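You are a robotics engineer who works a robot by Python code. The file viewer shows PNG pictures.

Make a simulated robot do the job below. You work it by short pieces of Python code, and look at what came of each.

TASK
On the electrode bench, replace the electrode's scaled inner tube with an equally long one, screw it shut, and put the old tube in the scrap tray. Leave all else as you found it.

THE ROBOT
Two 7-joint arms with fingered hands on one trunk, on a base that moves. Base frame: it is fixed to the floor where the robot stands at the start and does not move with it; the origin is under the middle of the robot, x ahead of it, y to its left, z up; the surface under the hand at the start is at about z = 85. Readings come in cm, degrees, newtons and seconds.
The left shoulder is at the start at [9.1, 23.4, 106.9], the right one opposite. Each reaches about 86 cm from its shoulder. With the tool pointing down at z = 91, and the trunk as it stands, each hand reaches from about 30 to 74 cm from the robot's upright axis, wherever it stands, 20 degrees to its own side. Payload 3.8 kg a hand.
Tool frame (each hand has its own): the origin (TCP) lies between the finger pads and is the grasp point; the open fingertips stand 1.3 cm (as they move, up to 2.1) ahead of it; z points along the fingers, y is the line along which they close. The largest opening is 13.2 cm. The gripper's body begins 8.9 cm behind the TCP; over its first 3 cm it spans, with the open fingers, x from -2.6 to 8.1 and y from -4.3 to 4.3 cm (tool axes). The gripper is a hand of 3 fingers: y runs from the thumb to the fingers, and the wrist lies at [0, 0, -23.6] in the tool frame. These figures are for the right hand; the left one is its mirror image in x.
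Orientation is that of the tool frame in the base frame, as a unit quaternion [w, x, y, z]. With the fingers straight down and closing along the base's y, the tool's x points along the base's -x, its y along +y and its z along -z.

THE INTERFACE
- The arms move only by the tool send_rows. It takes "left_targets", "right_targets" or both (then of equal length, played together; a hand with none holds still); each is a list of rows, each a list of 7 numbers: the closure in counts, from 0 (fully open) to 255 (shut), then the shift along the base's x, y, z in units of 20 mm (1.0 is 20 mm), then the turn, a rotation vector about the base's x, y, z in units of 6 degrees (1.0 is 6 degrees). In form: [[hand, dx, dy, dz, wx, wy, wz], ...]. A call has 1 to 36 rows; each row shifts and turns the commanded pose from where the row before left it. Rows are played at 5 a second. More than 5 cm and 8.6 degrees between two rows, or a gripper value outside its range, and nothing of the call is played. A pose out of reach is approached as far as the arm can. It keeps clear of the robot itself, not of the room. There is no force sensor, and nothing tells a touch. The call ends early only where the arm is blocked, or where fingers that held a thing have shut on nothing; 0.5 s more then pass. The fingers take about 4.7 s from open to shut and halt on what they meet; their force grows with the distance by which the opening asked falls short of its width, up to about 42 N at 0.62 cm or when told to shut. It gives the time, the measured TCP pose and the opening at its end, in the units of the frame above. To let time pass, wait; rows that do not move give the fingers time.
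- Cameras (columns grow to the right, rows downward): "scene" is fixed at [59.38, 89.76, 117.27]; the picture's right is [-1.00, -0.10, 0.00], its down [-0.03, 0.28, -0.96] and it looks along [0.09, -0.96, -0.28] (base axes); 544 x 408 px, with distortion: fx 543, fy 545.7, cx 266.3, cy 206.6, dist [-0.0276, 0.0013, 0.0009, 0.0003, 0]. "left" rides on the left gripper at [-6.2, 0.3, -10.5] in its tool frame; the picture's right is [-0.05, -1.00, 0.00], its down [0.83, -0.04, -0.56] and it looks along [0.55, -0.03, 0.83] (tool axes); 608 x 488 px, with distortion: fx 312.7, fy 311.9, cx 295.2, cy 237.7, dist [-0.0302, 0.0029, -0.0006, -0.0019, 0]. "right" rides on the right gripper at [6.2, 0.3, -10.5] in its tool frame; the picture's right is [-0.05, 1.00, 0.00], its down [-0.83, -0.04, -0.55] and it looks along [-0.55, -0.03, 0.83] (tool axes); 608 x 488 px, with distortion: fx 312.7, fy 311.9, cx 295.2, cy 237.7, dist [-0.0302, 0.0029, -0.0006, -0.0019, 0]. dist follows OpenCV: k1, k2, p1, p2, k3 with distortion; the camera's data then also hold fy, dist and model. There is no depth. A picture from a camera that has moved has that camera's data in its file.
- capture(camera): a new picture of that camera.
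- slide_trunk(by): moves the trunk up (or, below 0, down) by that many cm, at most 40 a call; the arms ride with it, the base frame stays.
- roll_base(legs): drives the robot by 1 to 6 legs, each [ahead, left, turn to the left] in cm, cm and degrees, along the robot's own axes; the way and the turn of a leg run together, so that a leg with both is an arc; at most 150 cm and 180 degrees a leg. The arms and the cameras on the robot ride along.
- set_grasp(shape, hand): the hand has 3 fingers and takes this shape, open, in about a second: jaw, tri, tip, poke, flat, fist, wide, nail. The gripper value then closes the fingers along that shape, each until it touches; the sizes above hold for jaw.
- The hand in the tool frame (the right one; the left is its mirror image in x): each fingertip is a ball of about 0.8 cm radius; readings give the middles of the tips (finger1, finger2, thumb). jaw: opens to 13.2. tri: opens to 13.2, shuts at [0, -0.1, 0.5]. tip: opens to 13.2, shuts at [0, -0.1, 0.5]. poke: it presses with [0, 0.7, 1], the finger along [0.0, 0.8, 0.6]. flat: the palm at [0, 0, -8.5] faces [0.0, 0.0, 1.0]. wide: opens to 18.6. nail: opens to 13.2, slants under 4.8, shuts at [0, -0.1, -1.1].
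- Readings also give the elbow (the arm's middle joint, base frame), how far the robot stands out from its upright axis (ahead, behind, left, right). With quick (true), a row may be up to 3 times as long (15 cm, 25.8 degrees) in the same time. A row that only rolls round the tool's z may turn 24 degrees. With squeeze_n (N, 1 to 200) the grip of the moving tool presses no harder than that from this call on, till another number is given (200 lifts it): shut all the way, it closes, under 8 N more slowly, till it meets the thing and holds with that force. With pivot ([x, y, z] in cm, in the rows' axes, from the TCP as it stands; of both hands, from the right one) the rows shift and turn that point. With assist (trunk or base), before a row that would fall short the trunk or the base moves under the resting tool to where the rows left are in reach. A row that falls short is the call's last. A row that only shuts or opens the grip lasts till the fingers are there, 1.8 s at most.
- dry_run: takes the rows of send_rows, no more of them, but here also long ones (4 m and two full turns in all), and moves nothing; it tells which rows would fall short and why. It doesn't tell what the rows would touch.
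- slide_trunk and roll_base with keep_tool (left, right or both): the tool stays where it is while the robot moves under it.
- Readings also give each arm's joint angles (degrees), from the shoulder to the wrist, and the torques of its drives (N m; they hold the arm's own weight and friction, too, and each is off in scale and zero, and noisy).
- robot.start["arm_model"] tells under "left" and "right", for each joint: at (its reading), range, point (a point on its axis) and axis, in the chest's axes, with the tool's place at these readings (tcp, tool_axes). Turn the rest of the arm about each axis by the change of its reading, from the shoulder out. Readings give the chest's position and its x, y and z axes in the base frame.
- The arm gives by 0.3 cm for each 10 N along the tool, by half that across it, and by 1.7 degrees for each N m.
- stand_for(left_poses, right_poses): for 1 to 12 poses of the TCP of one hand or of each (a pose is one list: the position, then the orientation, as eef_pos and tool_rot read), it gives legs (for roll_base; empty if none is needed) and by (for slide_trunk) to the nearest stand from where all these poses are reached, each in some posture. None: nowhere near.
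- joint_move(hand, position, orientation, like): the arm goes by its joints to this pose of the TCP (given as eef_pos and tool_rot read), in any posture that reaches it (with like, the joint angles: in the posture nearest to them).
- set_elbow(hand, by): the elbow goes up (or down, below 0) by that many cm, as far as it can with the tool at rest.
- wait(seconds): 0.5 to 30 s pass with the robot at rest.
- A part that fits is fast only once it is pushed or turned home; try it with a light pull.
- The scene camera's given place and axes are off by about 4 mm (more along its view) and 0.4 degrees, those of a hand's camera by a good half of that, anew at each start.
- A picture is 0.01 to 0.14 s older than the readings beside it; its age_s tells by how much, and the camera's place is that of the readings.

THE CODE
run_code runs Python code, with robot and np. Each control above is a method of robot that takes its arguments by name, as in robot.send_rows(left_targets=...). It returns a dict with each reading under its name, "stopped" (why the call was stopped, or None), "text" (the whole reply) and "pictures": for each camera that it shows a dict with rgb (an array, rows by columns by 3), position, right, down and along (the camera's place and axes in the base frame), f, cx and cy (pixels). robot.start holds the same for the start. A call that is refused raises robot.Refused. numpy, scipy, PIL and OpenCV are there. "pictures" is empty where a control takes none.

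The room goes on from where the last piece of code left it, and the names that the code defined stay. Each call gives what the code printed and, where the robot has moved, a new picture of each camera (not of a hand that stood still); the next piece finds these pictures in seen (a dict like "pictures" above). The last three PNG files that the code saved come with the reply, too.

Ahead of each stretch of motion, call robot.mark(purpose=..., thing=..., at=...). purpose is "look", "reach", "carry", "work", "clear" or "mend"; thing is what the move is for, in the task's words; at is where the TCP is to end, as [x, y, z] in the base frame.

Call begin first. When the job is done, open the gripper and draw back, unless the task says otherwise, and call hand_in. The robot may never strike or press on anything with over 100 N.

Request:
begin()

```text
The code runs in /workdir/runs/start0.
time: 0.0
left_eef_pos: [50.45, 8.54, 100.06]
left_tool_rot: [0.0, 0.0, 1.0, 0.0]
left_opening: 13.17
left_shape: jaw
left_fingertips: [[-1.21, 7.37, 0.46], [1.19, 7.34, 0.48], [0.09, -7.48, 0.41]]
left_joint angles: [121.6, 51.9, -59.6, 92.9, -77.9, 108.3, -18.5]
left_joint torques: [14.88, 4.82, 4.71, -1.75, 0.01, -0.12, 0.1]
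left_elbow: [38.68, 33.99, 113.81]
right_eef_pos: [37.97, -22.1, 101.64]
right_tool_rot: [0.002, 0.0, 1.0, 0.0]
right_opening: 13.19
right_shape: jaw
right_fingertips: [[1.19, 7.4, 0.47], [-1.17, 7.39, 0.52], [0.01, -7.42, 0.45]]
right_joint angles: [104.5, 77.4, -34.2, 123.7, 116.7, -115.2, -11.1]
right_joint torques: [10.88, 3.91, 3.98, -3.53, -0.12, 0.04, -0.05]
right_elbow: [30.48, -47.44, 111.72]
trunk travel left (down, up): [-36.1, 12.0]
robot x, y, heading: [0.02, -0.18, 0.2]
stands out: [59.2, 28.0, 41.2, 54.7]
chest position: [4.36, -0.07, 106.01]
chest axes: [[0.8823, 0.0, -0.4708], [0.0, 1.0, 0.0], [0.4708, 0.0, 0.8823]]
at 0 s; pictures: scene, right, left
```

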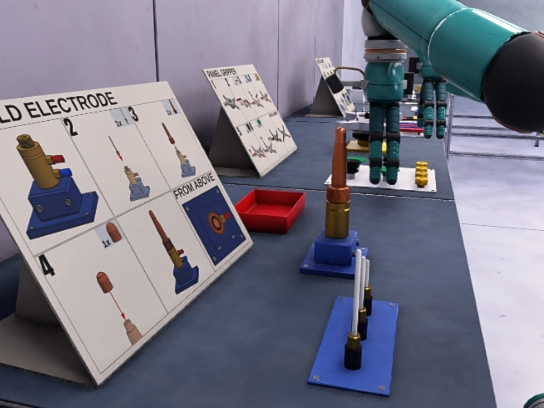

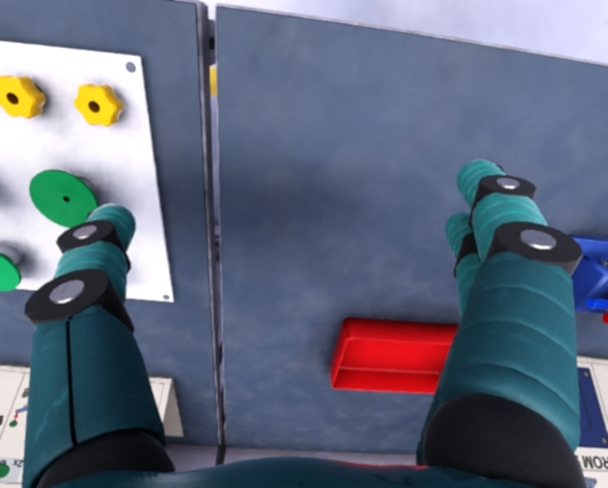

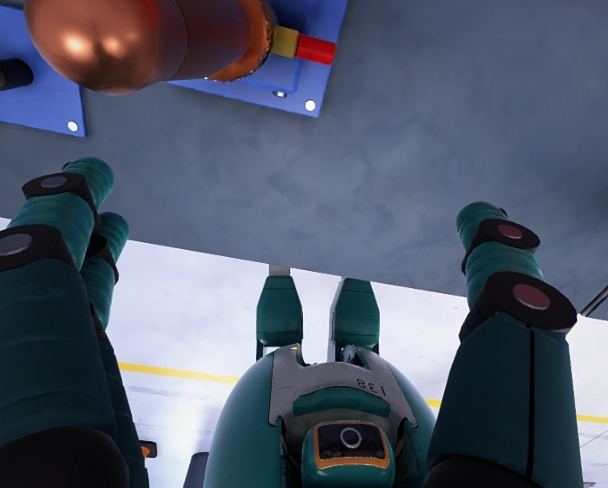

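```python
from PIL import Image
import cv2, json
st=robot.start
print(st.keys())
for k,v in st['pictures'].items():
    print(k,{a:b for a,b in v.items() if a!='rgb'})
print(st['arm_model'])
im=st['pictures']['scene']['rgb']
def crop(im,x0,y0,x1,y1,s,name):
    c=Image.fromarray(im[y0:y1,x0:x1]).resize(((x1-x0)*s,(y1-y0)*s),Image.BICUBIC); c.save(name)
crop(im,0,70,270,400,4,'a.png')
crop(im,270,100,430,408,4,'b.png')
```

```text
dict_keys(['stopped', 'text', 'time', 'left_eef_pos', 'left_tool_rot', 'left_opening', 'left_shape', 'left_fingertips', 'left_joint angles', 'left_joint torques', 'left_elbow', 'right_eef_pos', 'right_tool_rot', 'right_opening', 'right_shape', 'right_fingertips', 'right_joint angles', 'right_joint torques', 'right_elbow', 'trunk travel left (down, up)', 'robot x, y, heading', 'stands out', 'chest position', 'chest axes', 'pictures', 'arm_model'])
scene {'position': array([ 59.38,  89.76, 117.27]), 'right': array([-0.9951, -0.0984,  0.    ]), 'down': array([-0.0276,  0.2796, -0.9597]), 'along': array([ 0.0944, -0.9551, -0.2809]), 'f': 543.0, 'cx': 266.3, 'cy': 206.6, 'fy': 545.7, 'dist': array([-0.0276,  0.0013,  0.0009,  0.0003,  0.    ]), 'model': 'radial', 'age_s': 0.077}
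right {'position': array([ 31.81, -21.6 , 112.04]), 'right': array([ 5.250e-02,  9.987e-01, -3.000e-04]), 'down': array([ 0.8294, -0.0434,  0.557 ]), 'along': array([ 0.5563, -0.0295, -0.8305]), 'f': 312.7, 'cx': 295.2, 'cy': 237.7, 'fy': 311.9, 'dist': array([-0.0302,  0.0029, -0.0006, -0.0019,  0.    ]), 'model': 'radial', 'age_s': 0.032}
left {'position': array([ 56.58,   8.86, 110.5 ]), 'right': array([ 5.070e-02, -9.987e-01,  9.000e-04]), 'down': array([-0.8317, -0.0418,  0.5536]), 'along': array([-0.553 , -0.0288, -0.8327]), 'f': 312.7, 'cx': 295.2, 'cy': 237.7, 'fy': 311.9, 'dist': array([-0.0302,  0.0029, -0.0006, -0.0019,  0.    ]), 'model': 'radial', 'age_s': 0.047}
{'left': {'at': [121.62, 51.9, -59.56, 92.87, -77.94, 108.33, -18.46], 'range': [[-66.0, 170.0], [-23.0, 147.0], [-147.0, 147.0], [2.0, 144.0], [-164.0, 164.0], [-115.0, 115.0], [-172.0, 172.0]], 'point': [[2.0, 17.39, 0.0], [3.74, 23.37, 2.97], [10.51, 27.4, 8.58], [26.76, 34.2, 23.0], [29.96, 26.72, 28.77], [32.34, 8.5, 37.25], [34.92, 8.5, 32.39]], 'axis': [[0.0, -0.9553, -0.2955], [-0.5243, -0.2517, 0.8135], [-0.7001, -0.4166, -0.58], [0.6976, -0.2257, -0.68], [-0.1172, 0.9004, -0.419], [0.8369, 0.3167, 0.4464], [-0.4706, 0.0001, 0.8823]], 'slides': [False, False, False, False, False, False, False], 'tcp': [43.46, 8.5, 16.39], 'tool_axes': [[-0.8823, -0.0001, -0.4706], [-0.0001, 1.0, -0.0001], [0.4706, -0.0001, -0.8823]]}, 'right': {'at': [104.52, 77.37, -34.17, 123.73, 116.71, -115.17, -11.1], 'range': [[-66.0, 170.0], [-23.0, 147.0], [-147.0, 147.0], [2.0, 144.0], [-164.0, 164.0], [-115.0, 115.0], [-172.0, 172.0]], 'point': [[2.0, -17.39, 0.0], [3.97, -23.54, 2.44], [8.63, -31.2, 6.07], [20.27, -47.48, 16.91], [21.44, -40.08, 23.49], [20.48, -22.1, 32.72], [23.08, -22.1, 27.88]], 'axis': [[0.0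, -0.9553, 0.2955], [0.2508, -0.2861, -0.9248], [0.4813, -0.792, 0.3755], [-0.8358, -0.2855, 0.469], [-0.0475, 0.8886, 0.4563], [0.8644, -0.1924, 0.4646], [0.4733, -0.0009, -0.8809]], 'slides': [False, False, False, False, False, False, False], 'tcp': [31.67, -22.12, 11.91], 'tool_axes': [[-0.8809, -0.0002, -0.4733], [0.0003, 1.0, -0.0009], [0.4733, -0.0009, -0.8809]]}}
at 0 s; pictures: a.png, b.png
```

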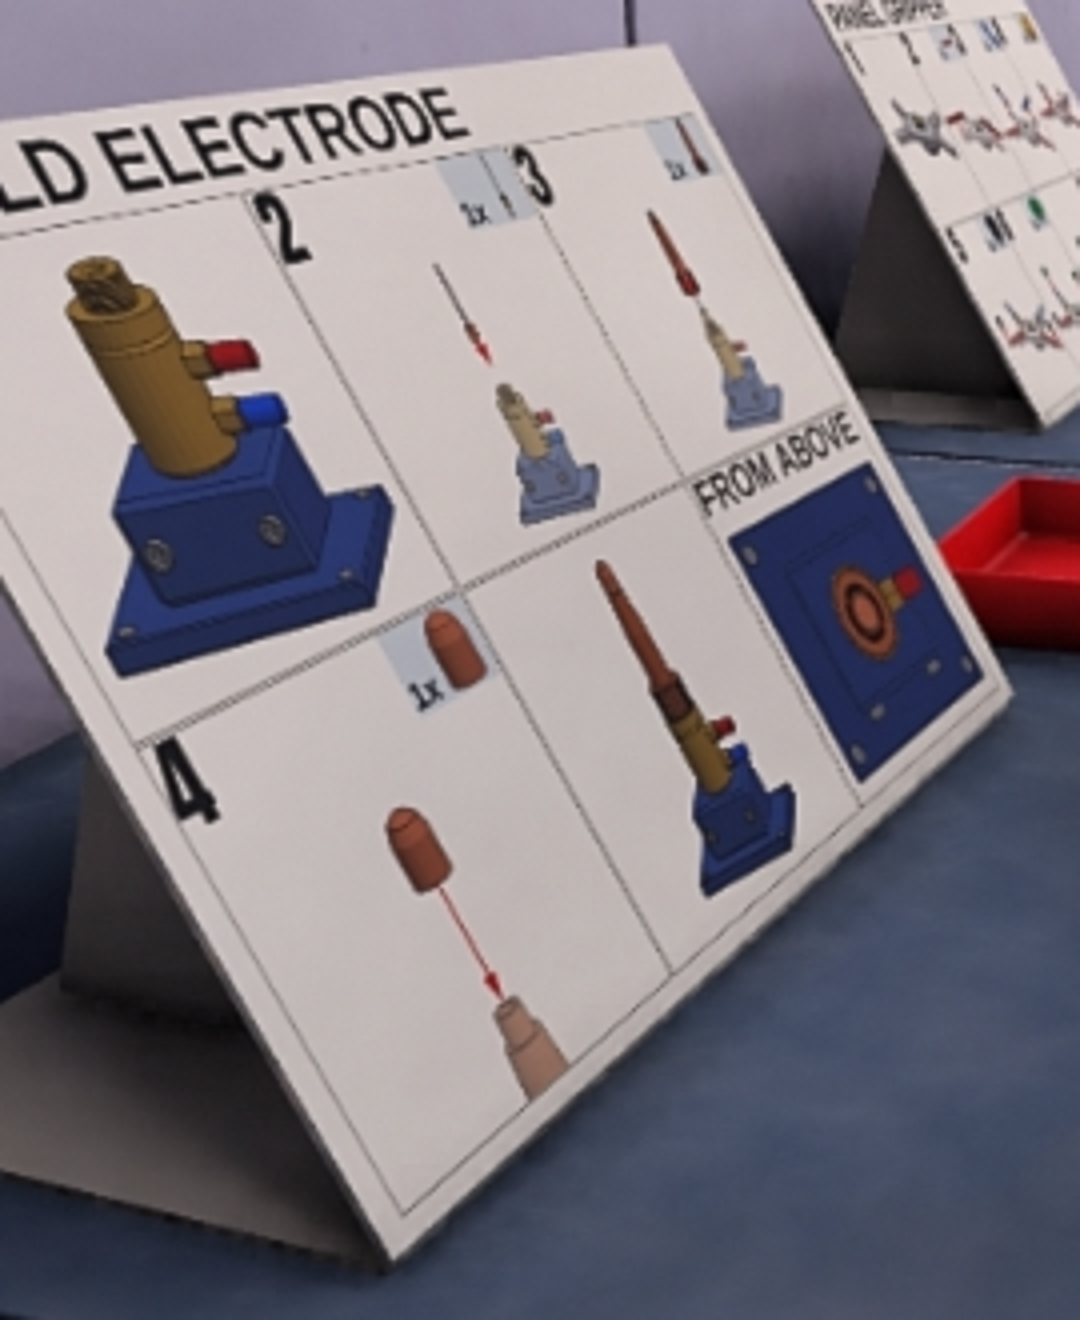

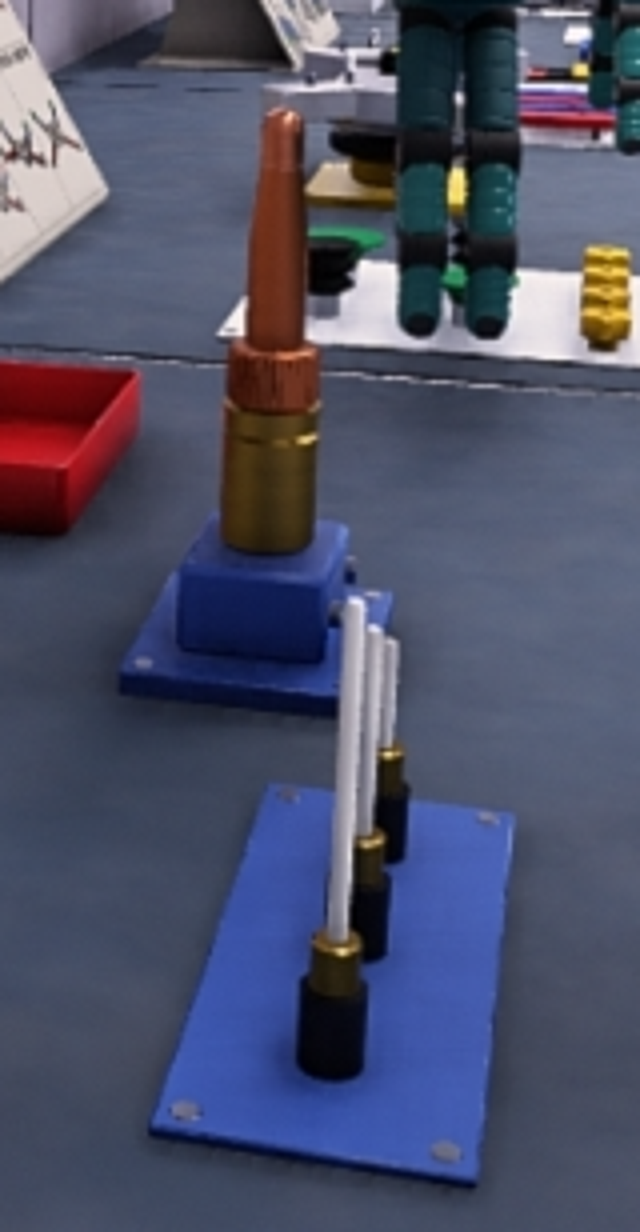

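```python
from scipy.spatial.transform import Rotation as Rot
np.set_printoptions(precision=2,suppress=True,linewidth=160)
def K(p): return np.array([[p['f'],0,p['cx']],[0,p.get('fy',p['f']),p['cy']],[0,0,1.]])
def Rm(p): return np.array([p['right'],p['down'],p['along']],float)
def ray(p,u,v):
    n=cv2.undistortPoints(np.array([[[u,v]]],float),K(p),np.array(p['dist'],float))[0,0]
    d=Rm(p).T@np.array([n[0],n[1],1]); return np.array(p['position'],float),d/np.linalg.norm(d)
def onz(p,u,v,z):
    o,d=ray(p,u,v); return o+d*(z-o[2])/d[2]
def onax(p,u,v,ax,val):
    o,d=ray(p,u,v); return o+d*(val-o[ax])/d[ax]
def proj(p,X):
    X=np.atleast_2d(np.array(X,float)); c=(X-p['position'])@Rm(p).T
    return cv2.projectPoints(c,np.zeros(3),np.zeros(3),K(p),np.array(p['dist'],float))[0][:,0]
def tri(rays):
    A=np.zeros((3,3));b=np.zeros(3)
    for o,d in rays:
        M=np.eye(3)-np.outer(d,d);A+=M;b+=M@o
    X=np.linalg.solve(A,b)
    return X,[float(np.linalg.norm(np.cross(X-o,d))) for o,d in rays]
from PIL import ImageDraw
def gcrop(im,x0,y0,x1,y1,s,name,step=10,pts=None,gamma=1.0):
    a=im[y0:y1,x0:x1]
    if gamma!=1: a=(255*(a/255.)**gamma).astype(np.uint8)
    c=Image.fromarray(a).resize(((x1-x0)*s,(y1-y0)*s),Image.BICUBIC)
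    d=ImageDraw.Draw(c)
    for x in range((x0//step+1)*step,x1,step):
        X=(x-x0+0.5)*s; d.line([(X,0),(X,8)],fill=(255,255,0)); d.text((X+2,8),str(x),fill=(255,255,0))
    for y in range((y0//step+1)*step,y1,step):
        Y=(y-y0+0.5)*s; d.line([(0,Y),(8,Y)],fill=(255,255,0)); d.text((10,Y-4),str(y),fill=(255,255,0))
    if pts is not None:
        for u,v in pts:
            X=(u-x0+.5)*s;Y=(v-y0+.5)*s; d.ellipse([X-1.5,Y-1.5,X+1.5,Y+1.5],fill=(0,255,0))
    c.save(name)
S0=st['pictures']['scene'];L0=st['pictures']['left'];R0=st['pictures']['right']
gcrop(S0['rgb'],295,120,385,285,8,'a.png',gamma=.8)
gcrop(S0['rgb'],300,240,405,400,8,'b.png',gamma=.8)
gcrop(L0['rgb'],0,0,360,150,4,'c.png',step=20,gamma=.8)
```

```text
at 0 s; pictures: a.png, b.png, c.png
```

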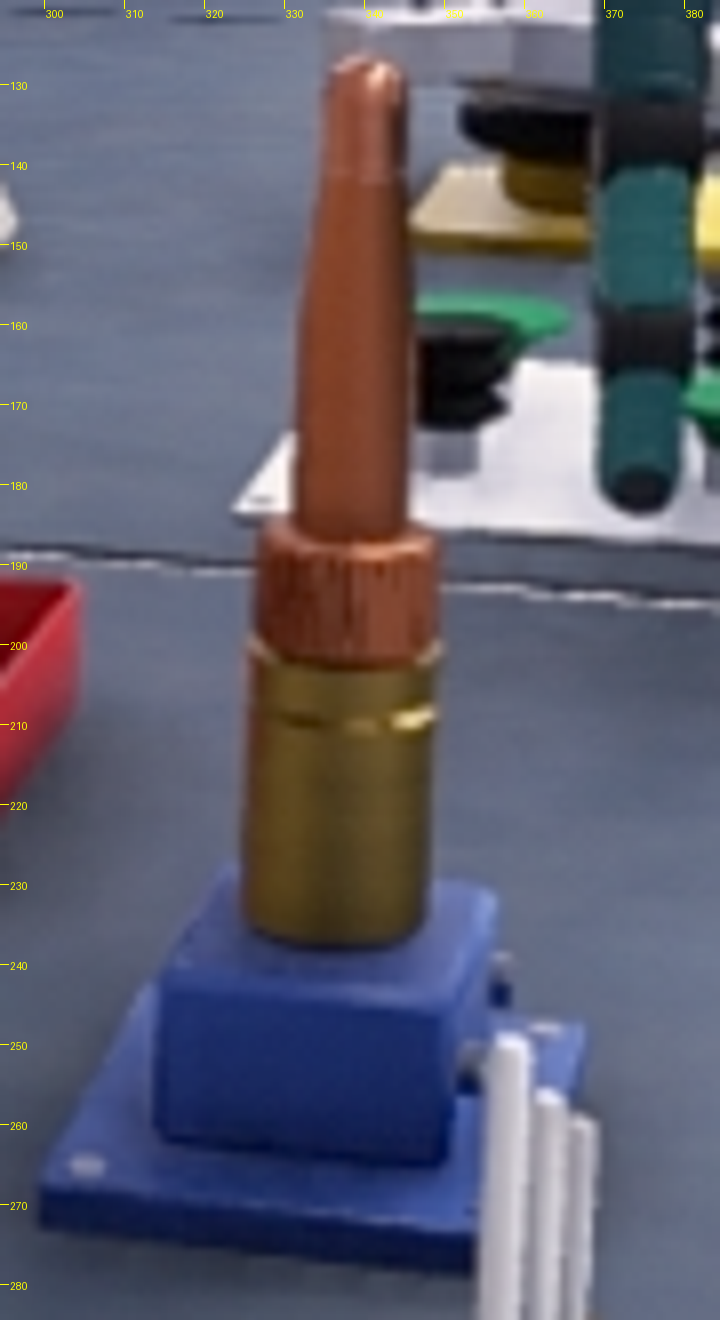

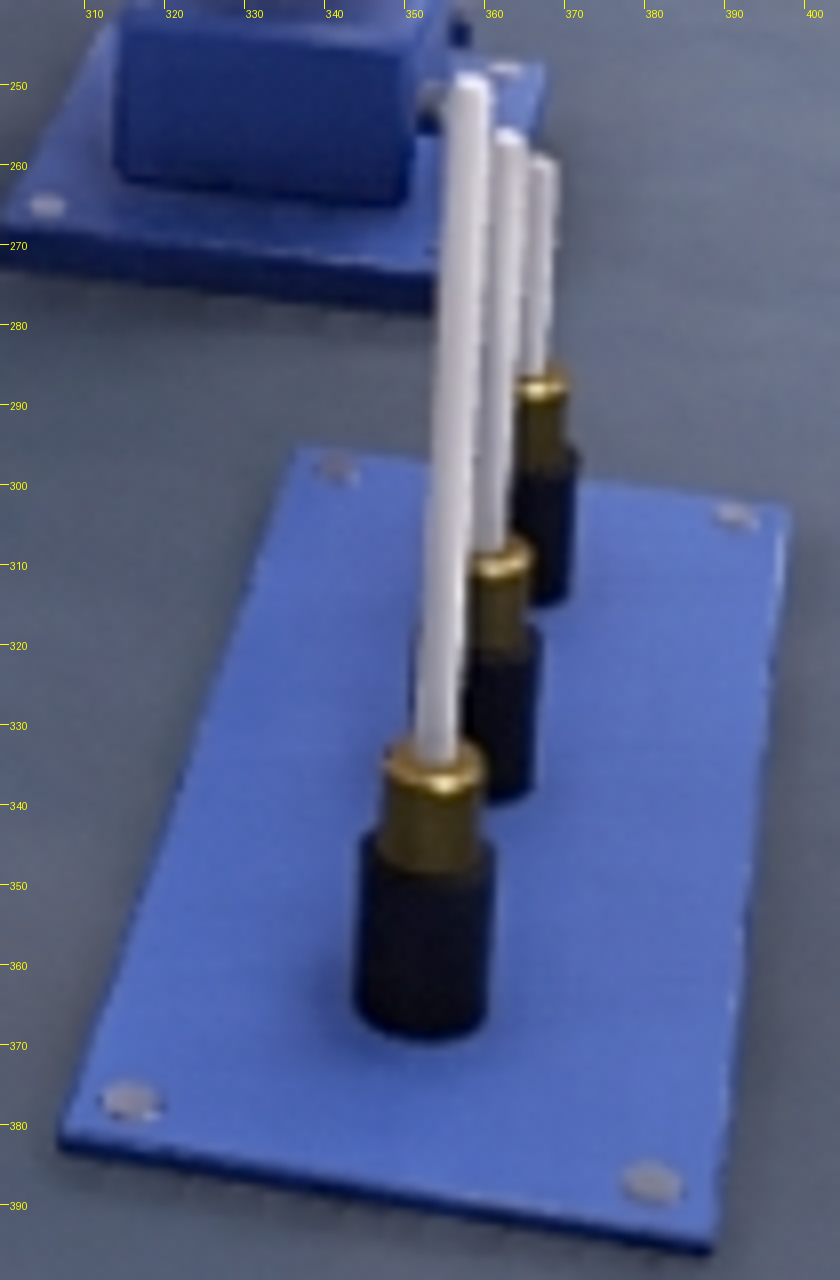

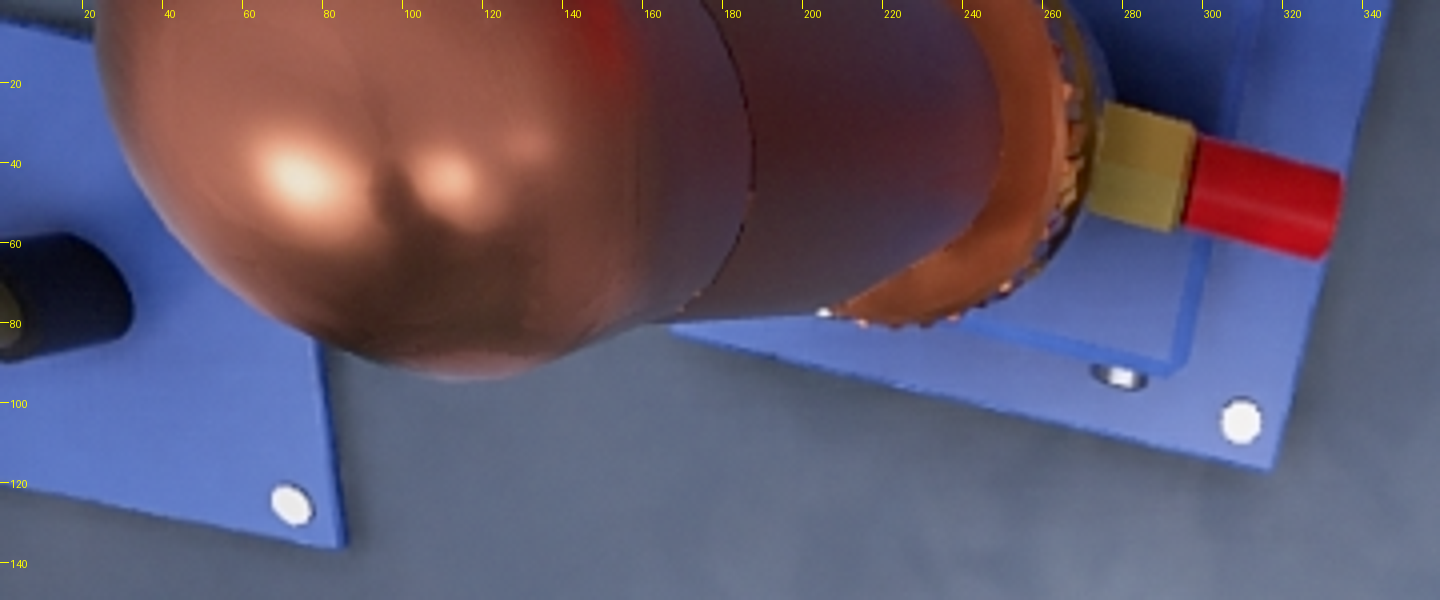

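```python
print('plate screw',tri([ray(S0,362.5,248),ray(L0,309.7,104.6)]))
print('plate corner',tri([ray(S0,367.5,247.3),ray(L0,317.5,116.5)]))
print('rack screw',tri([ray(S0,391.3,303.8),ray(L0,72.3,125.7)]))
print('rack corner',tri([ray(S0,398.3,303),ray(L0,85,136)]))
print('tip',tri([ray(S0,340.3,131),ray(L0,95,25)]))
print('nut top',tri([ray(S0,338,186.3),ray(L0,218,32)]))
for n,(u,v) in dict(a=(341.5,298),b=(391.3,303.8),c=(315.8,377),d=(380.8,387.3),s1=(352,365.5),s2=(359,336.5),s3=(364.5,312.5)).items():
    print(n,onz(S0,u,v,85.4))
for n,(u,v) in dict(a=(305.3,265),b=(362.5,248)).items(): print(n,onz(S0,u,v,86.2))
gcrop(S0['rgb'],220,170,320,250,8,'a.png',gamma=.8)
gcrop(R0['rgb'],300,200,608,440,4,'b.png',step=20,gamma=.8)
```

```text
plate screw (array([52.19,  7.58, 86.7 ]), [0.07638600839676553, 0.07638600839677497])
plate corner (array([51.36,  6.94, 86.6 ]), [0.0931762245739969, 0.09317622457400628])
rack screw (array([49.75, 25.63, 86.01]), [0.046939310346769396, 0.04693931034675913])
rack corner (array([48.85, 25.01, 85.84]), [0.12587273654983888, 0.1258727365498284])
tip (array([ 56.51,  11.39, 105.77]), [0.04708612555744433, 0.04708612555744618])
nut top (array([56.48, 11.51, 97.66]), [0.01390701185807153, 0.013907011858077035])
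a [55.91 23.25 85.4 ]
b [49.51 24.35 85.4 ]
c [59.1  41.69 85.4 ]
d [52.72 42.83 85.4 ]
s1 [55.34 39.25 85.4 ]
s2 [54.23 33.16 85.4 ]
s3 [53.16 27.12 85.4 ]
a [61.   14.25 86.2 ]
b [51.99  6.2  86.2 ]
at 0 s; pictures: a.png, b.png
```

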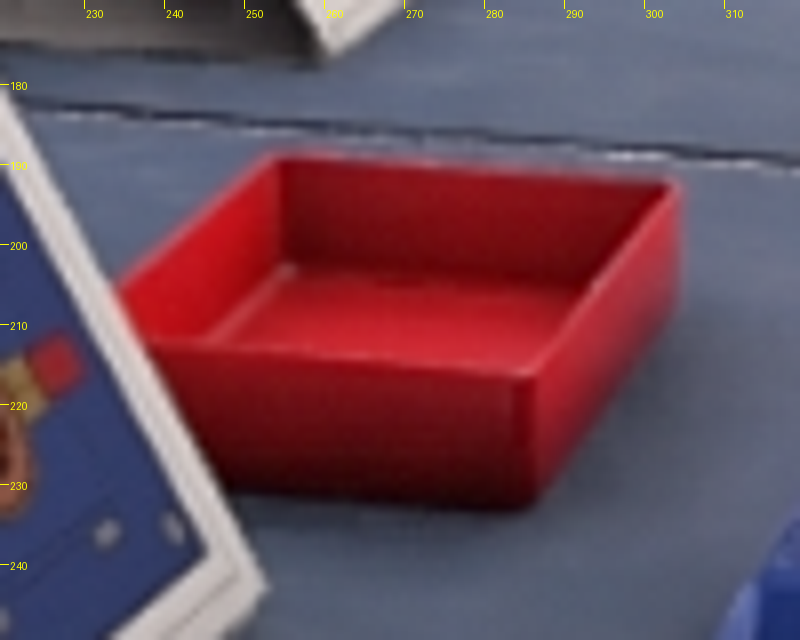

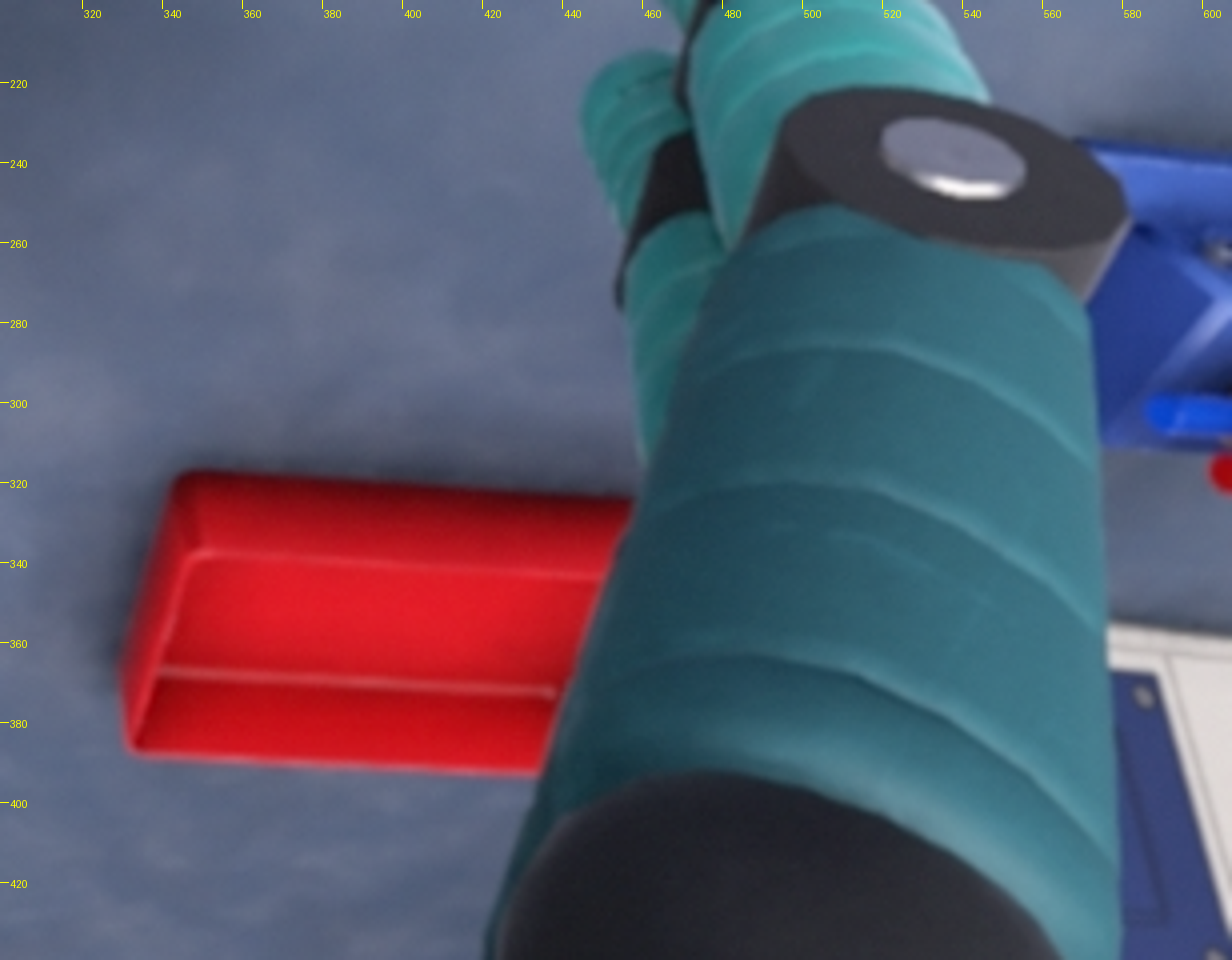

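```python
E=np.array([56.5,11.5])
def onaxis(p,u,v,xy):
    o,d=ray(p,u,v); t=((np.array(xy)-o[:2])@d[:2])/(d[:2]@d[:2]); X=o+t*d
    n=np.array([-d[1],d[0]]);n/=np.linalg.norm(n)
    return round(float(X[2]),2),round(float((X[:2]-xy)@n),2)
for n,(u,v) in dict(tip=(340.5,126.2),capb=(340,140.8),capL=(334.7,140),capR=(345.3,140),shL=(331.5,170),shR=(346,170),cone_end=(339,160),nutT=(338,186),nutL=(326.7,192),nutR=(349.3,192),nutB=(337.5,200),brL=(325.4,215),brR=(348.9,215),brB=(336.3,234)).items():
    print(n,onaxis(S0,u,v,E))
T=[]
for n,(b,s,f,t) in dict(s1=((352.2,365.3),(352.8,345),(353.7,334.8),(358.2,249.7)),s2=((359,336.5),(360,318.3),(360.7,308.5),(363,256.2)),s3=((364.5,312.5),(365,296),(366,286.8),(367.3,259.2))).items():
    X=onz(S0,*b,85.9);T.append(X[:2]);print(n,X,[onaxis(S0,*q,X[:2]) for q in (s,f,t)])
print('tray',tri([ray(S0,304.5,192),ray(R0,348,338)]),tri([ray(S0,253.5,188.5),ray(R0,332,387)]))
print(onz(S0,285.5,216.3,88.6),onz(S0,285.5,233,85.5))
print('board',onz(S0,253,243,85.5),onz(S0,97,387,85.5))
print('edge',onz(L0,130,241,85.5),onz(L0,460,295,85.5),onz(R0,220,6,85.5),onz(R0,600,65,85.5))
print('seam',onz(R0,215,8,85.5),onz(R0,222,440,85.5))
```

```text
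tip (106.48, -0.04)
capb (104.38, -0.05)
capL (104.48, 0.72)
capR (104.52, -0.8)
shL (100.08, 1.03)
shR (100.14, -1.07)
cone_end (101.58, -0.0)
nutT (97.71, -0.0)
nutL (96.75, 1.63)
nutR (96.87, -1.68)
nutB (95.58, -0.0)
brL (93.2, 1.71)
brR (93.34, -1.77)
brB (90.27, -0.02)
s1 [55.38 40.   85.9 ] [(88.25, 0.05), (89.42, 0.01), (98.58, -0.0)]
s2 [54.31 34.04 85.9 ] [(88.18, 0.0), (89.39, -0.02), (95.61, 0.04)]
s3 [53.26 28.1  85.9 ] [(88.12, 0.05), (89.35, -0.0), (92.94, 0.03)]
tray (array([ 61.96, -17.12,  88.89]), [0.30621758749720757, 0.30621758749719974]) (array([ 72.57, -18.78,  88.78]), [0.4411215903091938, 0.4411215903092201])
[65.03 -2.   88.6 ] [65.   -1.97 85.5 ]
board [70.15  3.73 85.5 ] [80.42 45.71 85.5 ]
edge [38.78 24.01 85.5 ] [ 33.24 -10.67  85.5 ] [ 30.06 -26.68  85.5 ] [34.87  1.71 85.5 ]
seam [ 30.16 -27.05  85.5 ] [ 94.16 -38.43  85.5 ]
at 0 s; pictures: none, as the robot has not moved
```

```python
def q2R(q): return Rot.from_quat([q[1],q[2],q[3],q[0]])
def R2q(R): q=R.as_quat(); return [float(q[3]),float(q[0]),float(q[1]),float(q[2])]
Rdown=q2R([0,0,1,0])
def Rz(a): return Rot.from_euler('z',a,degrees=True)
def Ry(a): return Rot.from_euler('y',a,degrees=True)
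def Rx(a): return Rot.from_euler('x',a,degrees=True)
def side(az,pitch=0): return Rz(az)*Ry(-(90-pitch))*Rdown
print(side(0).as_matrix())
def pose(p,R): return [float(x) for x in p]+R2q(R)
rp=[pose([56.5,11.5,99.5],Rdown),pose([56.5,11.5,112],Rdown)]
lp=[pose([56.5,11.5,100],side(-10)),pose([56.5,11.5,106],side(-10)),pose([55.4,40,92],side(-10)),pose([53.3,28.1,91.5],side(-10))]
def show(r):
    print(r['text'])
show(robot.stand_for(right_poses=rp))
show(robot.stand_for(left_poses=lp))
show(robot.stand_for(left_poses=lp,right_poses=rp))
show(robot.stand_for(left_poses=lp+[pose([68.5,-10,88],side(-60,80))],right_poses=rp))
gcrop(S0['rgb'],5,125,75,195,14,'a.png',gamma=.7)
```

```text
[[-0.  0.  1.]
 [ 0.  1.  0.]
 [-1.  0. -0.]]
legs: [[15.0, 15.0, 0.0]]
by: 0.0
legs: []
by: 0.0
legs: [[7.5, 7.5, 0.0], [0.0, 0.0, 15.0]]
by: 10.0
legs: None
by: None
at 0 s; pictures: scene, a.png
```

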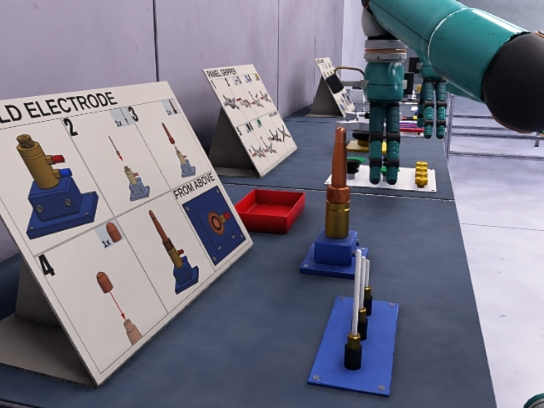

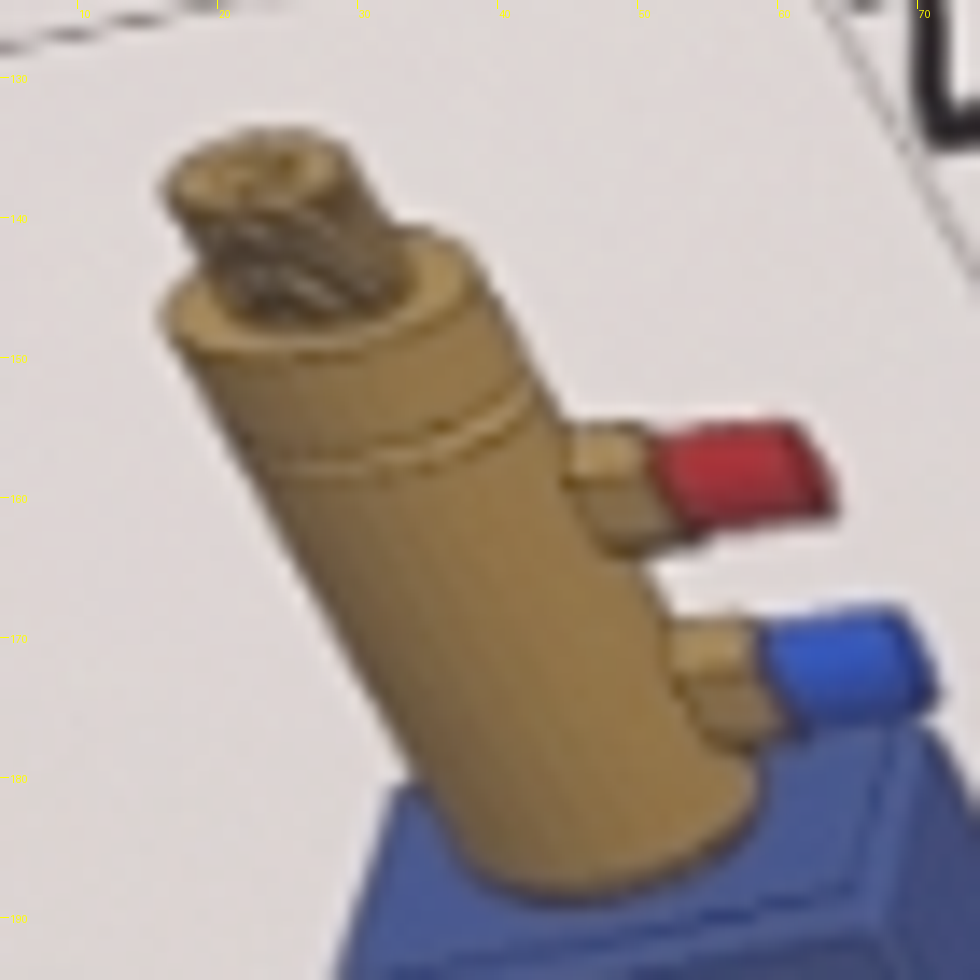

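```python
from scipy.optimize import least_squares, minimize
AM=st['arm_model']
def rotm(a,t):
    Kx=np.array([[0,-a[2],a[1]],[a[2],0,-a[0]],[-a[1],a[0],0]]);return np.eye(3)+np.sin(t)*Kx+(1-np.cos(t))*Kx@Kx
for h in AM:
    m=AM[h]; m['ax']=[np.array(a)/np.linalg.norm(a) for a in m['axis']]; m['pt']=np.array(m['point']); m['TA']=Rot.from_matrix(np.array(m['tool_axes']).T).as_matrix()
def fk(h,q,C):
    m=AM[h];R=C[1].copy();t=C[0].copy();P=[]
    for i in range(7):
        p=m['pt'][i];P.append(R@p+t)
        Ri=rotm(m['ax'][i],np.radians(q[i]-m['at'][i]))
        t=t+R@(p-Ri@p);R=R@Ri
    return R@np.array(m['tcp'])+t,R@m['TA'],np.array(P)
def chest(r): return (np.array(r['chest position'],float),np.array(r['chest axes'],float).T)
C0=chest(st)
for h in AM: print(fk(h,st[h+'_joint angles'],C0))
def ik(h,p,R,C,q0=None,free7=False):
    m=AM[h];rg=np.array(m['range'],float)
    if free7: rg[6]=[-720,720]
    q0=np.clip(np.array(m['at'] if q0 is None else q0,float),rg[:,0]+1,rg[:,1]-1)
    Rt=R.as_matrix()
    def f(q):
        a,B,P=fk(h,q,C)
        mg=np.minimum(q-rg[:,0],rg[:,1]-q)
        return np.r_[a-p,Rot.from_matrix(B@Rt.T).as_rotvec()*40,0.002*np.maximum(0,20-mg),0.0001*(q-q0)]
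    s=least_squares(f,q0,bounds=(rg[:,0],rg[:,1]),max_nfev=60)
    return s.x,float(np.linalg.norm(s.fun[:6])),fk(h,s.x,C)[2][3]
def moved(C,x,y,a):
    M=Rz(a).as_matrix();return (M@C[0]+[x,y,0],M@C[1])
for b in [(0,0,0),(8,8,0),(12,12,0),(15,15,0),(12,12,-10),(14,20,-10)]:
    C=moved(C0,*b);print(b)
    for h,p,R in [('right',[56.5,11.5,99.5],Rdown),('right',[56.5,11.5,106],Rdown),('right',[56.5,11.5,111],Rdown),('left',[56.5,11.5,111],Rdown),('left',[56.5,11.5,100],side(-40)),('left',[55.4,40,92],side(-10)),('left',[53.3,28,91.5],side(-10)),('left',[68.5,-10,88],side(-40,80))]:
        q,e,el=ik(h,np.array(p),R,C,free7=True);print('  ',h,p,q.round(0),round(e,2),el.round(0))
```

```text
(array([50.4 ,  8.42, 99.97]), array([[-1.,  0., -0.],
       [ 0.,  1.,  0.],
       [ 0.,  0., -1.]]), array([[  6.12,  17.32, 105.07],
       [  9.06,  23.3 , 106.87],
       [ 17.67,  27.33, 108.63],
       [ 38.8 ,  34.13, 113.69],
       [ 44.34,  26.65, 117.27],
       [ 50.43,   8.42, 123.61],
       [ 50.41,   8.42, 118.11]]))
(array([ 37.92, -22.22, 101.6 ]), array([[-1.,  0.,  0.],
       [ 0.,  1., -0.],
       [-0., -0., -1.]]), array([[  6.12, -17.46, 105.07],
       [  9.01, -23.61, 106.29],
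       [ 14.83, -31.27, 107.3 ],
       [ 30.19, -47.56, 111.38],
       [ 34.34, -40.16, 116.63],
       [ 37.86, -22.19, 125.22],
       [ 37.87, -22.19, 119.73]]))
(0, 0, 0)
   right [56.5, 11.5, 99.5] [144.  12. -95.  34. 121. -96. -38.] 0.0 [ 36. -10. 119.]
   right [56.5, 11.5, 106] [ 144.    1.  -45.   11.   71. -112.  -48.] 0.6 [ 33.  -5. 119.]
   right [56.5, 11.5, 111] [ 150.    5.  -71.   11.   99. -112.  -48.] 2.27 [ 33.  -6. 121.]
   left [56.5, 11.5, 111] [152.  50. -97.  63. -57. 103. -45.] 0.0 [ 34.  30. 126.]
   left [56.5, 11.5, 100] [  45.   54.   -9.  131. -143.   33.  -65.] 0.0 [21. 47. 86.]
   left [55.4, 40, 92] [   9.   50.   21.  123. -143.   18.  -73.] 0.0 [ 4. 49. 85.]
   left [53.3, 28, 91.5] [  22.   12.   20.  138. -148.   44. -101.] 0.0 [ 6. 31. 73.]
   left [68.5, -10, 88] [127.   4. -77.  11. -85.  82. -96.] 1.68 [ 37.   8. 109.]
(8, 8, 0)
   right [56.5, 11.5, 99.5] [137.  38. -78.  83. 111. -95. -13.] 0.0 [ 47. -17. 119.]
   right [56.5, 11.5, 106] [ 144.   37.  -78.   75.  116. -101.  -17.] 0.0 [ 45. -15. 123.]
   right [56.5, 11.5, 111] [ 154.   36.  -88.   67.  126. -101.  -24.] 0.0 [ 43. -14. 127.]
   left [56.5, 11.5, 111] [151.  48. -85.  78. -57. 103. -24.] 0.0 [ 43.  37. 127.]
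   left [56.5, 11.5, 100] [  41.   -2.    0.  144. -150.   70. -106.] 0.88 [24. 28. 74.]
   left [55.4, 40, 92] [   5.   27.   23.  144. -144.   33.  -87.] 0.0 [ 6. 48. 78.]
   left [53.3, 28, 91.5] [   8.    3.    2.  144. -164.   32. -101.] 3.98 [ 6. 34. 74.]
   left [68.5, -10, 88] [129.  -1. -74.  22. -89.  83. -80.] 0.0 [ 44.  14. 109.]
(12, 12, 0)
   right [56.5, 11.5, 99.5] [135.  46. -75.  98. 112. -95.  -7.] 0.0 [ 50. -18. 119.]
   right [56.5, 11.5, 106] [144.  46. -78.  91. 120. -98. -11.] 0.0 [ 48. -17. 124.]
   right [56.5, 11.5, 111] [ 152.   46.  -82.   84.  125. -101.  -16.] 0.0 [ 46. -16. 127.]
   left [56.5, 11.5, 111] [153.  44. -83.  82. -54. 101. -16.] 0.0 [ 46.  39. 127.]
   left [56.5, 11.5, 100] [  33.  -23.   -8.  144. -159.   71. -122.] 3.0 [22. 22. 76.]
   left [55.4, 40, 92] [  -3.   32.   13.  144. -164.   21.  -70.] 3.71 [ 7. 54. 80.]
   left [53.3, 28, 91.5] [  -6.  -23.   -7.  144. -142.   30. -147.] 5.67 [ 4. 23. 79.]
   left [68.5, -10, 88] [130.  -3. -76.  28. -87.  83. -72.] 0.0 [ 47.  16. 110.]
(15, 15, 0)
   right [56.5, 11.5, 99.5] [134.  52. -73. 108. 114. -95.  -2.] 0.0 [ 53. -18. 119.]
   right [56.5, 11.5, 106] [145.  53. -77. 101. 122. -97.  -8.] 0.0 [ 50. -17. 124.]
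   right [56.5, 11.5, 111] [ 151.   52.  -78.   94.  126. -102.  -11.] 0.0 [ 49. -16. 127.]
   left [56.5, 11.5, 111] [153.  41. -80.  84. -53. 100. -10.] 0.0 [ 49.  40. 128.]
   left [56.5, 11.5, 100] [  25.  -23.  -19.  144. -164.   64. -123.] 3.94 [21. 25. 76.]
   left [55.4, 40, 92] [  -6.   24.    8.  144. -164.   14.  -80.] 6.2 [ 7. 53. 80.]
   left [53.3, 28, 91.5] [ 152.  -23. -147.  144. -121.  115.  124.] 6.74 [ 41.  11. 113.]
   left [68.5, -10, 88] [134.  -6. -84.  27. -78.  81. -68.] 0.0 [ 49.  17. 111.]
(12, 12, -10)
   right [56.5, 11.5, 99.5] [138.  33. -75.  87. 111. -95. -14.] 0.0 [ 47. -16. 119.]
   right [56.5, 11.5, 106] [146.  33. -77.  80. 118. -99. -19.] 0.0 [ 45. -15. 124.]
   right [56.5, 11.5, 111] [ 152.   32.  -79.   72.  123. -103.  -23.] 0.0 [ 43. -14. 126.]
   left [56.5, 11.5, 111] [154.  57. -86.  93. -53. 101.  -9.] 0.0 [ 50.  40. 127.]
   left [56.5, 11.5, 100] [  31.  -17.    0.  144. -155.   62. -121.] 7.06 [23. 23. 74.]
   left [55.4, 40, 92] [ -19.   27.   23.  144. -164.    8.  -67.] 4.87 [ 5. 54. 85.]
   left [53.3, 28, 91.5] [ 141.   33. -147.  144. -164.  115.   77.] 15.1 [ 55.  28. 119.]
   left [68.5, -10, 88] [123.  18. -74.  56. -93.  85. -55.] 0.0 [ 55.  20. 109.]
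(14, 20, -10)
   right [56.5, 11.5, 99.5] [135.  47. -74. 101. 113. -95. -15.] 0.0 [ 46. -16. 119.]
   right [56.5, 11.5, 106] [145.  48. -78.  94. 121. -98. -20.] 0.0 [ 44. -15. 124.]
   right [56.5, 11.5, 111] [ 154.   47.  -83.   87.  127. -100.  -25.] 0.0 [ 42. -14. 128.]
   left [56.5, 11.5, 111] [154.  44. -83.  84. -53. 100.  -4.] 0.0 [ 52.  40. 128.]
   left [56.5, 11.5, 100] [ 170.    0. -146.  144. -164.  105.   97.] 4.09 [ 41.  19. 127.]
   left [55.4, 40, 92] [ -14.    7.    4.  144. -164.    7.  -95.] 8.09 [ 6. 50. 80.]
   left [53.3, 28, 91.5] [ 148.  -23. -146.  144. -111.  115.  129.] 5.34 [ 40.  12. 111.]
   left [68.5, -10, 88] [132.  -5. -82.  18. -82.  82. -69.] 0.0 [ 48.  17. 110.]
at 0 s; pictures: none, as the robot has not moved
```

```python
def sideR(az,pitch=0): return side(az,pitch)*Rz(180)   # right camera on top
rng=np.random.default_rng(0)
def ikbest(h,p,R,C,n=6):
    rg=np.array(AM[h]['range'],float);best=None
    for i in range(n):
        q0=None if i==0 else rng.uniform(rg[:,0],rg[:,1])
        q,e,el=ik(h,np.array(p,float),R,C,q0)
        mg=np.minimum(q-rg[:,0],rg[:,1]-q).min()
        sc=e*100-min(mg,25)+0.01*np.abs(q-AM[h]['at']).sum()
        if best is None or sc<best[0]: best=(sc,q,e,el)
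    return best[1:]
for b in [(0,0,0),(3,8,0),(4,12,0)]:
    C=moved(C0,*b);print(b)
    for h,p,R,n in [('left',[56.5,11.5,111],Rdown,''),('right',[56.5,11.5,100],sideR(20),20),('right',[54.3,34,92],sideR(10),10),('right',[54.3,34,92],sideR(20),20),('right',[54.3,34,92],sideR(35),35),('right',[55.4,40,92],sideR(30),30),('right',[53.3,28,91.5],sideR(20),20),('right',[68.5,-10,88],sideR(20,80),20)]:
        q,e,el=ikbest(h,p,R,C,4);print('  ',h,p,n,q.round(0),round(e,2),el.round(0))
for az in (0,10,20,30,40):
    print(az,[robot.stand_for(right_poses=[pose([*t,92],sideR(az))])['text'].replace('\n',' ') for t in T])
```

```text
(0, 0, 0)
   left [56.5, 11.5, 111]  [150.  50. -93.  63. -59. 105. -44.] 0.0 [ 35.  30. 126.]
   right [56.5, 11.5, 100] 20 [ 79.  18. -51. 116. -24. -78. 149.] 0.0 [ 35. -23.  86.]
   right [54.3, 34, 92] 10 [ 119.  -22.  -94.   45.    2.  -82. -162.] 0.0 [ 29.   1. 101.]
   right [54.3, 34, 92] 20 [ 96. -15. -68.  61. 147.  72.  -3.] 0.0 [30. -4. 92.]
   right [54.3, 34, 92] 35 [ 87.  -7. -61.  74. 146.  54. -13.] 0.0 [32. -9. 88.]
   right [55.4, 40, 92] 30 [102. -20. -66.  44. 147.  54.   3.] 0.0 [29. -1. 95.]
   right [53.3, 28, 91.5] 20 [ 87.  -5. -68.  81. 144.  77. -10.] 0.0 [ 32. -10.  88.]
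   right [68.5, -10, 88] 20 [108.  36. -50.  58.  70. -96. 111.] 0.0 [ 41. -28. 104.]
(3, 8, 0)
   left [56.5, 11.5, 111]  [152.  42. -93.  64. -56. 102. -35.] 0.0 [ 38.  34. 127.]
   right [56.5, 11.5, 100] 20 [ 66.  22. -42. 132. 158.  77. -43.] 0.0 [ 33. -20.  82.]
   right [54.3, 34, 92] 10 [ 82. -12. -64.  79. 135.  86. -15.] 0.0 [32.  1. 86.]
   right [54.3, 34, 92] 20 [ 85.  -3. -68.  89. 144.  81. -13.] 0.0 [35. -3. 87.]
   right [54.3, 34, 92] 35 [ 121.   12. -102.   98.   -9.  -80. -152.] 0.0 [ 43.  -5. 106.]
   right [55.4, 40, 92] 30 [ 87.  -6. -65.  79. 146.  65. -13.] 0.0 [35. -1. 88.]
   right [53.3, 28, 91.5] 20 [ 73.   4. -64. 103. 139.  79. -22.] 0.0 [33. -8. 82.]
   right [68.5, -10, 88] 20 [102.  51. -51.  74.  76. -96. 112.] 0.0 [ 41. -29. 104.]
(4, 12, 0)
   left [56.5, 11.5, 111]  [ 157.   36. -100.   61.  -49.   99.  -35.] 0.0 [ 38.  34. 128.]
   right [56.5, 11.5, 100] 20 [ 45.  -4. -22. 138. -16. -65.  98.] 0.0 [21. -6. 75.]
   right [54.3, 34, 92] 10 [ 77.  -6. -64.  91. 134.  88. -20.] 0.0 [33.  1. 84.]
   right [54.3, 34, 92] 20 [ 68.  -3. -59.  99. 134.  73. -28.] 0.0 [31. -2. 81.]
   right [54.3, 34, 92] 35 [ 56.  -3. -47. 106. -33. -49. 130.] 0.0 [26. -4. 77.]
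   right [55.4, 40, 92] 30 [ 76.  -3. -60.  91. 142.  63. -23.] 0.0 [34. -0. 84.]
   right [53.3, 28, 91.5] 20 [ 68.   8. -63. 112. 138.  79. -26.] 0.0 [33. -8. 80.]
   right [68.5, -10, 88] 20 [ 99.  57. -50.  78.  78. -95. 110.] 0.0 [ 41. -28. 104.]
0 ['legs: [[0.0, 22.5, 0.0]] by: 0.0', 'legs: [[0.0, 15.0, 0.0]] by: 0.0', 'legs: [[7.5, 7.5, 0.0]] by: 0.0']
10 ['legs: [[7.5, 15.0, 0.0]] by: 0.0', 'legs: [[7.5, 7.5, 0.0]] by: 0.0', 'legs: [[0.0, 7.5, 0.0]] by: 0.0']
20 ['legs: [[0.0, 15.0, 0.0]] by: 0.0', 'legs: [[0.0, 7.5, 0.0]] by: 0.0', 'legs: [] by: -10.0']
30 ['legs: [[7.5, 7.5, 0.0]] by: -10.0', 'legs: [[0.0, 7.5, 0.0]] by: -10.0', 'legs: [] by: -10.0']
40 ['legs: [[7.5, 7.5, 0.0]] by: 0.0', 'legs: [[0.0, 7.5, 0.0]] by: 0.0', 'legs: [] by: 0.0']
at 0 s; pictures: scene
```

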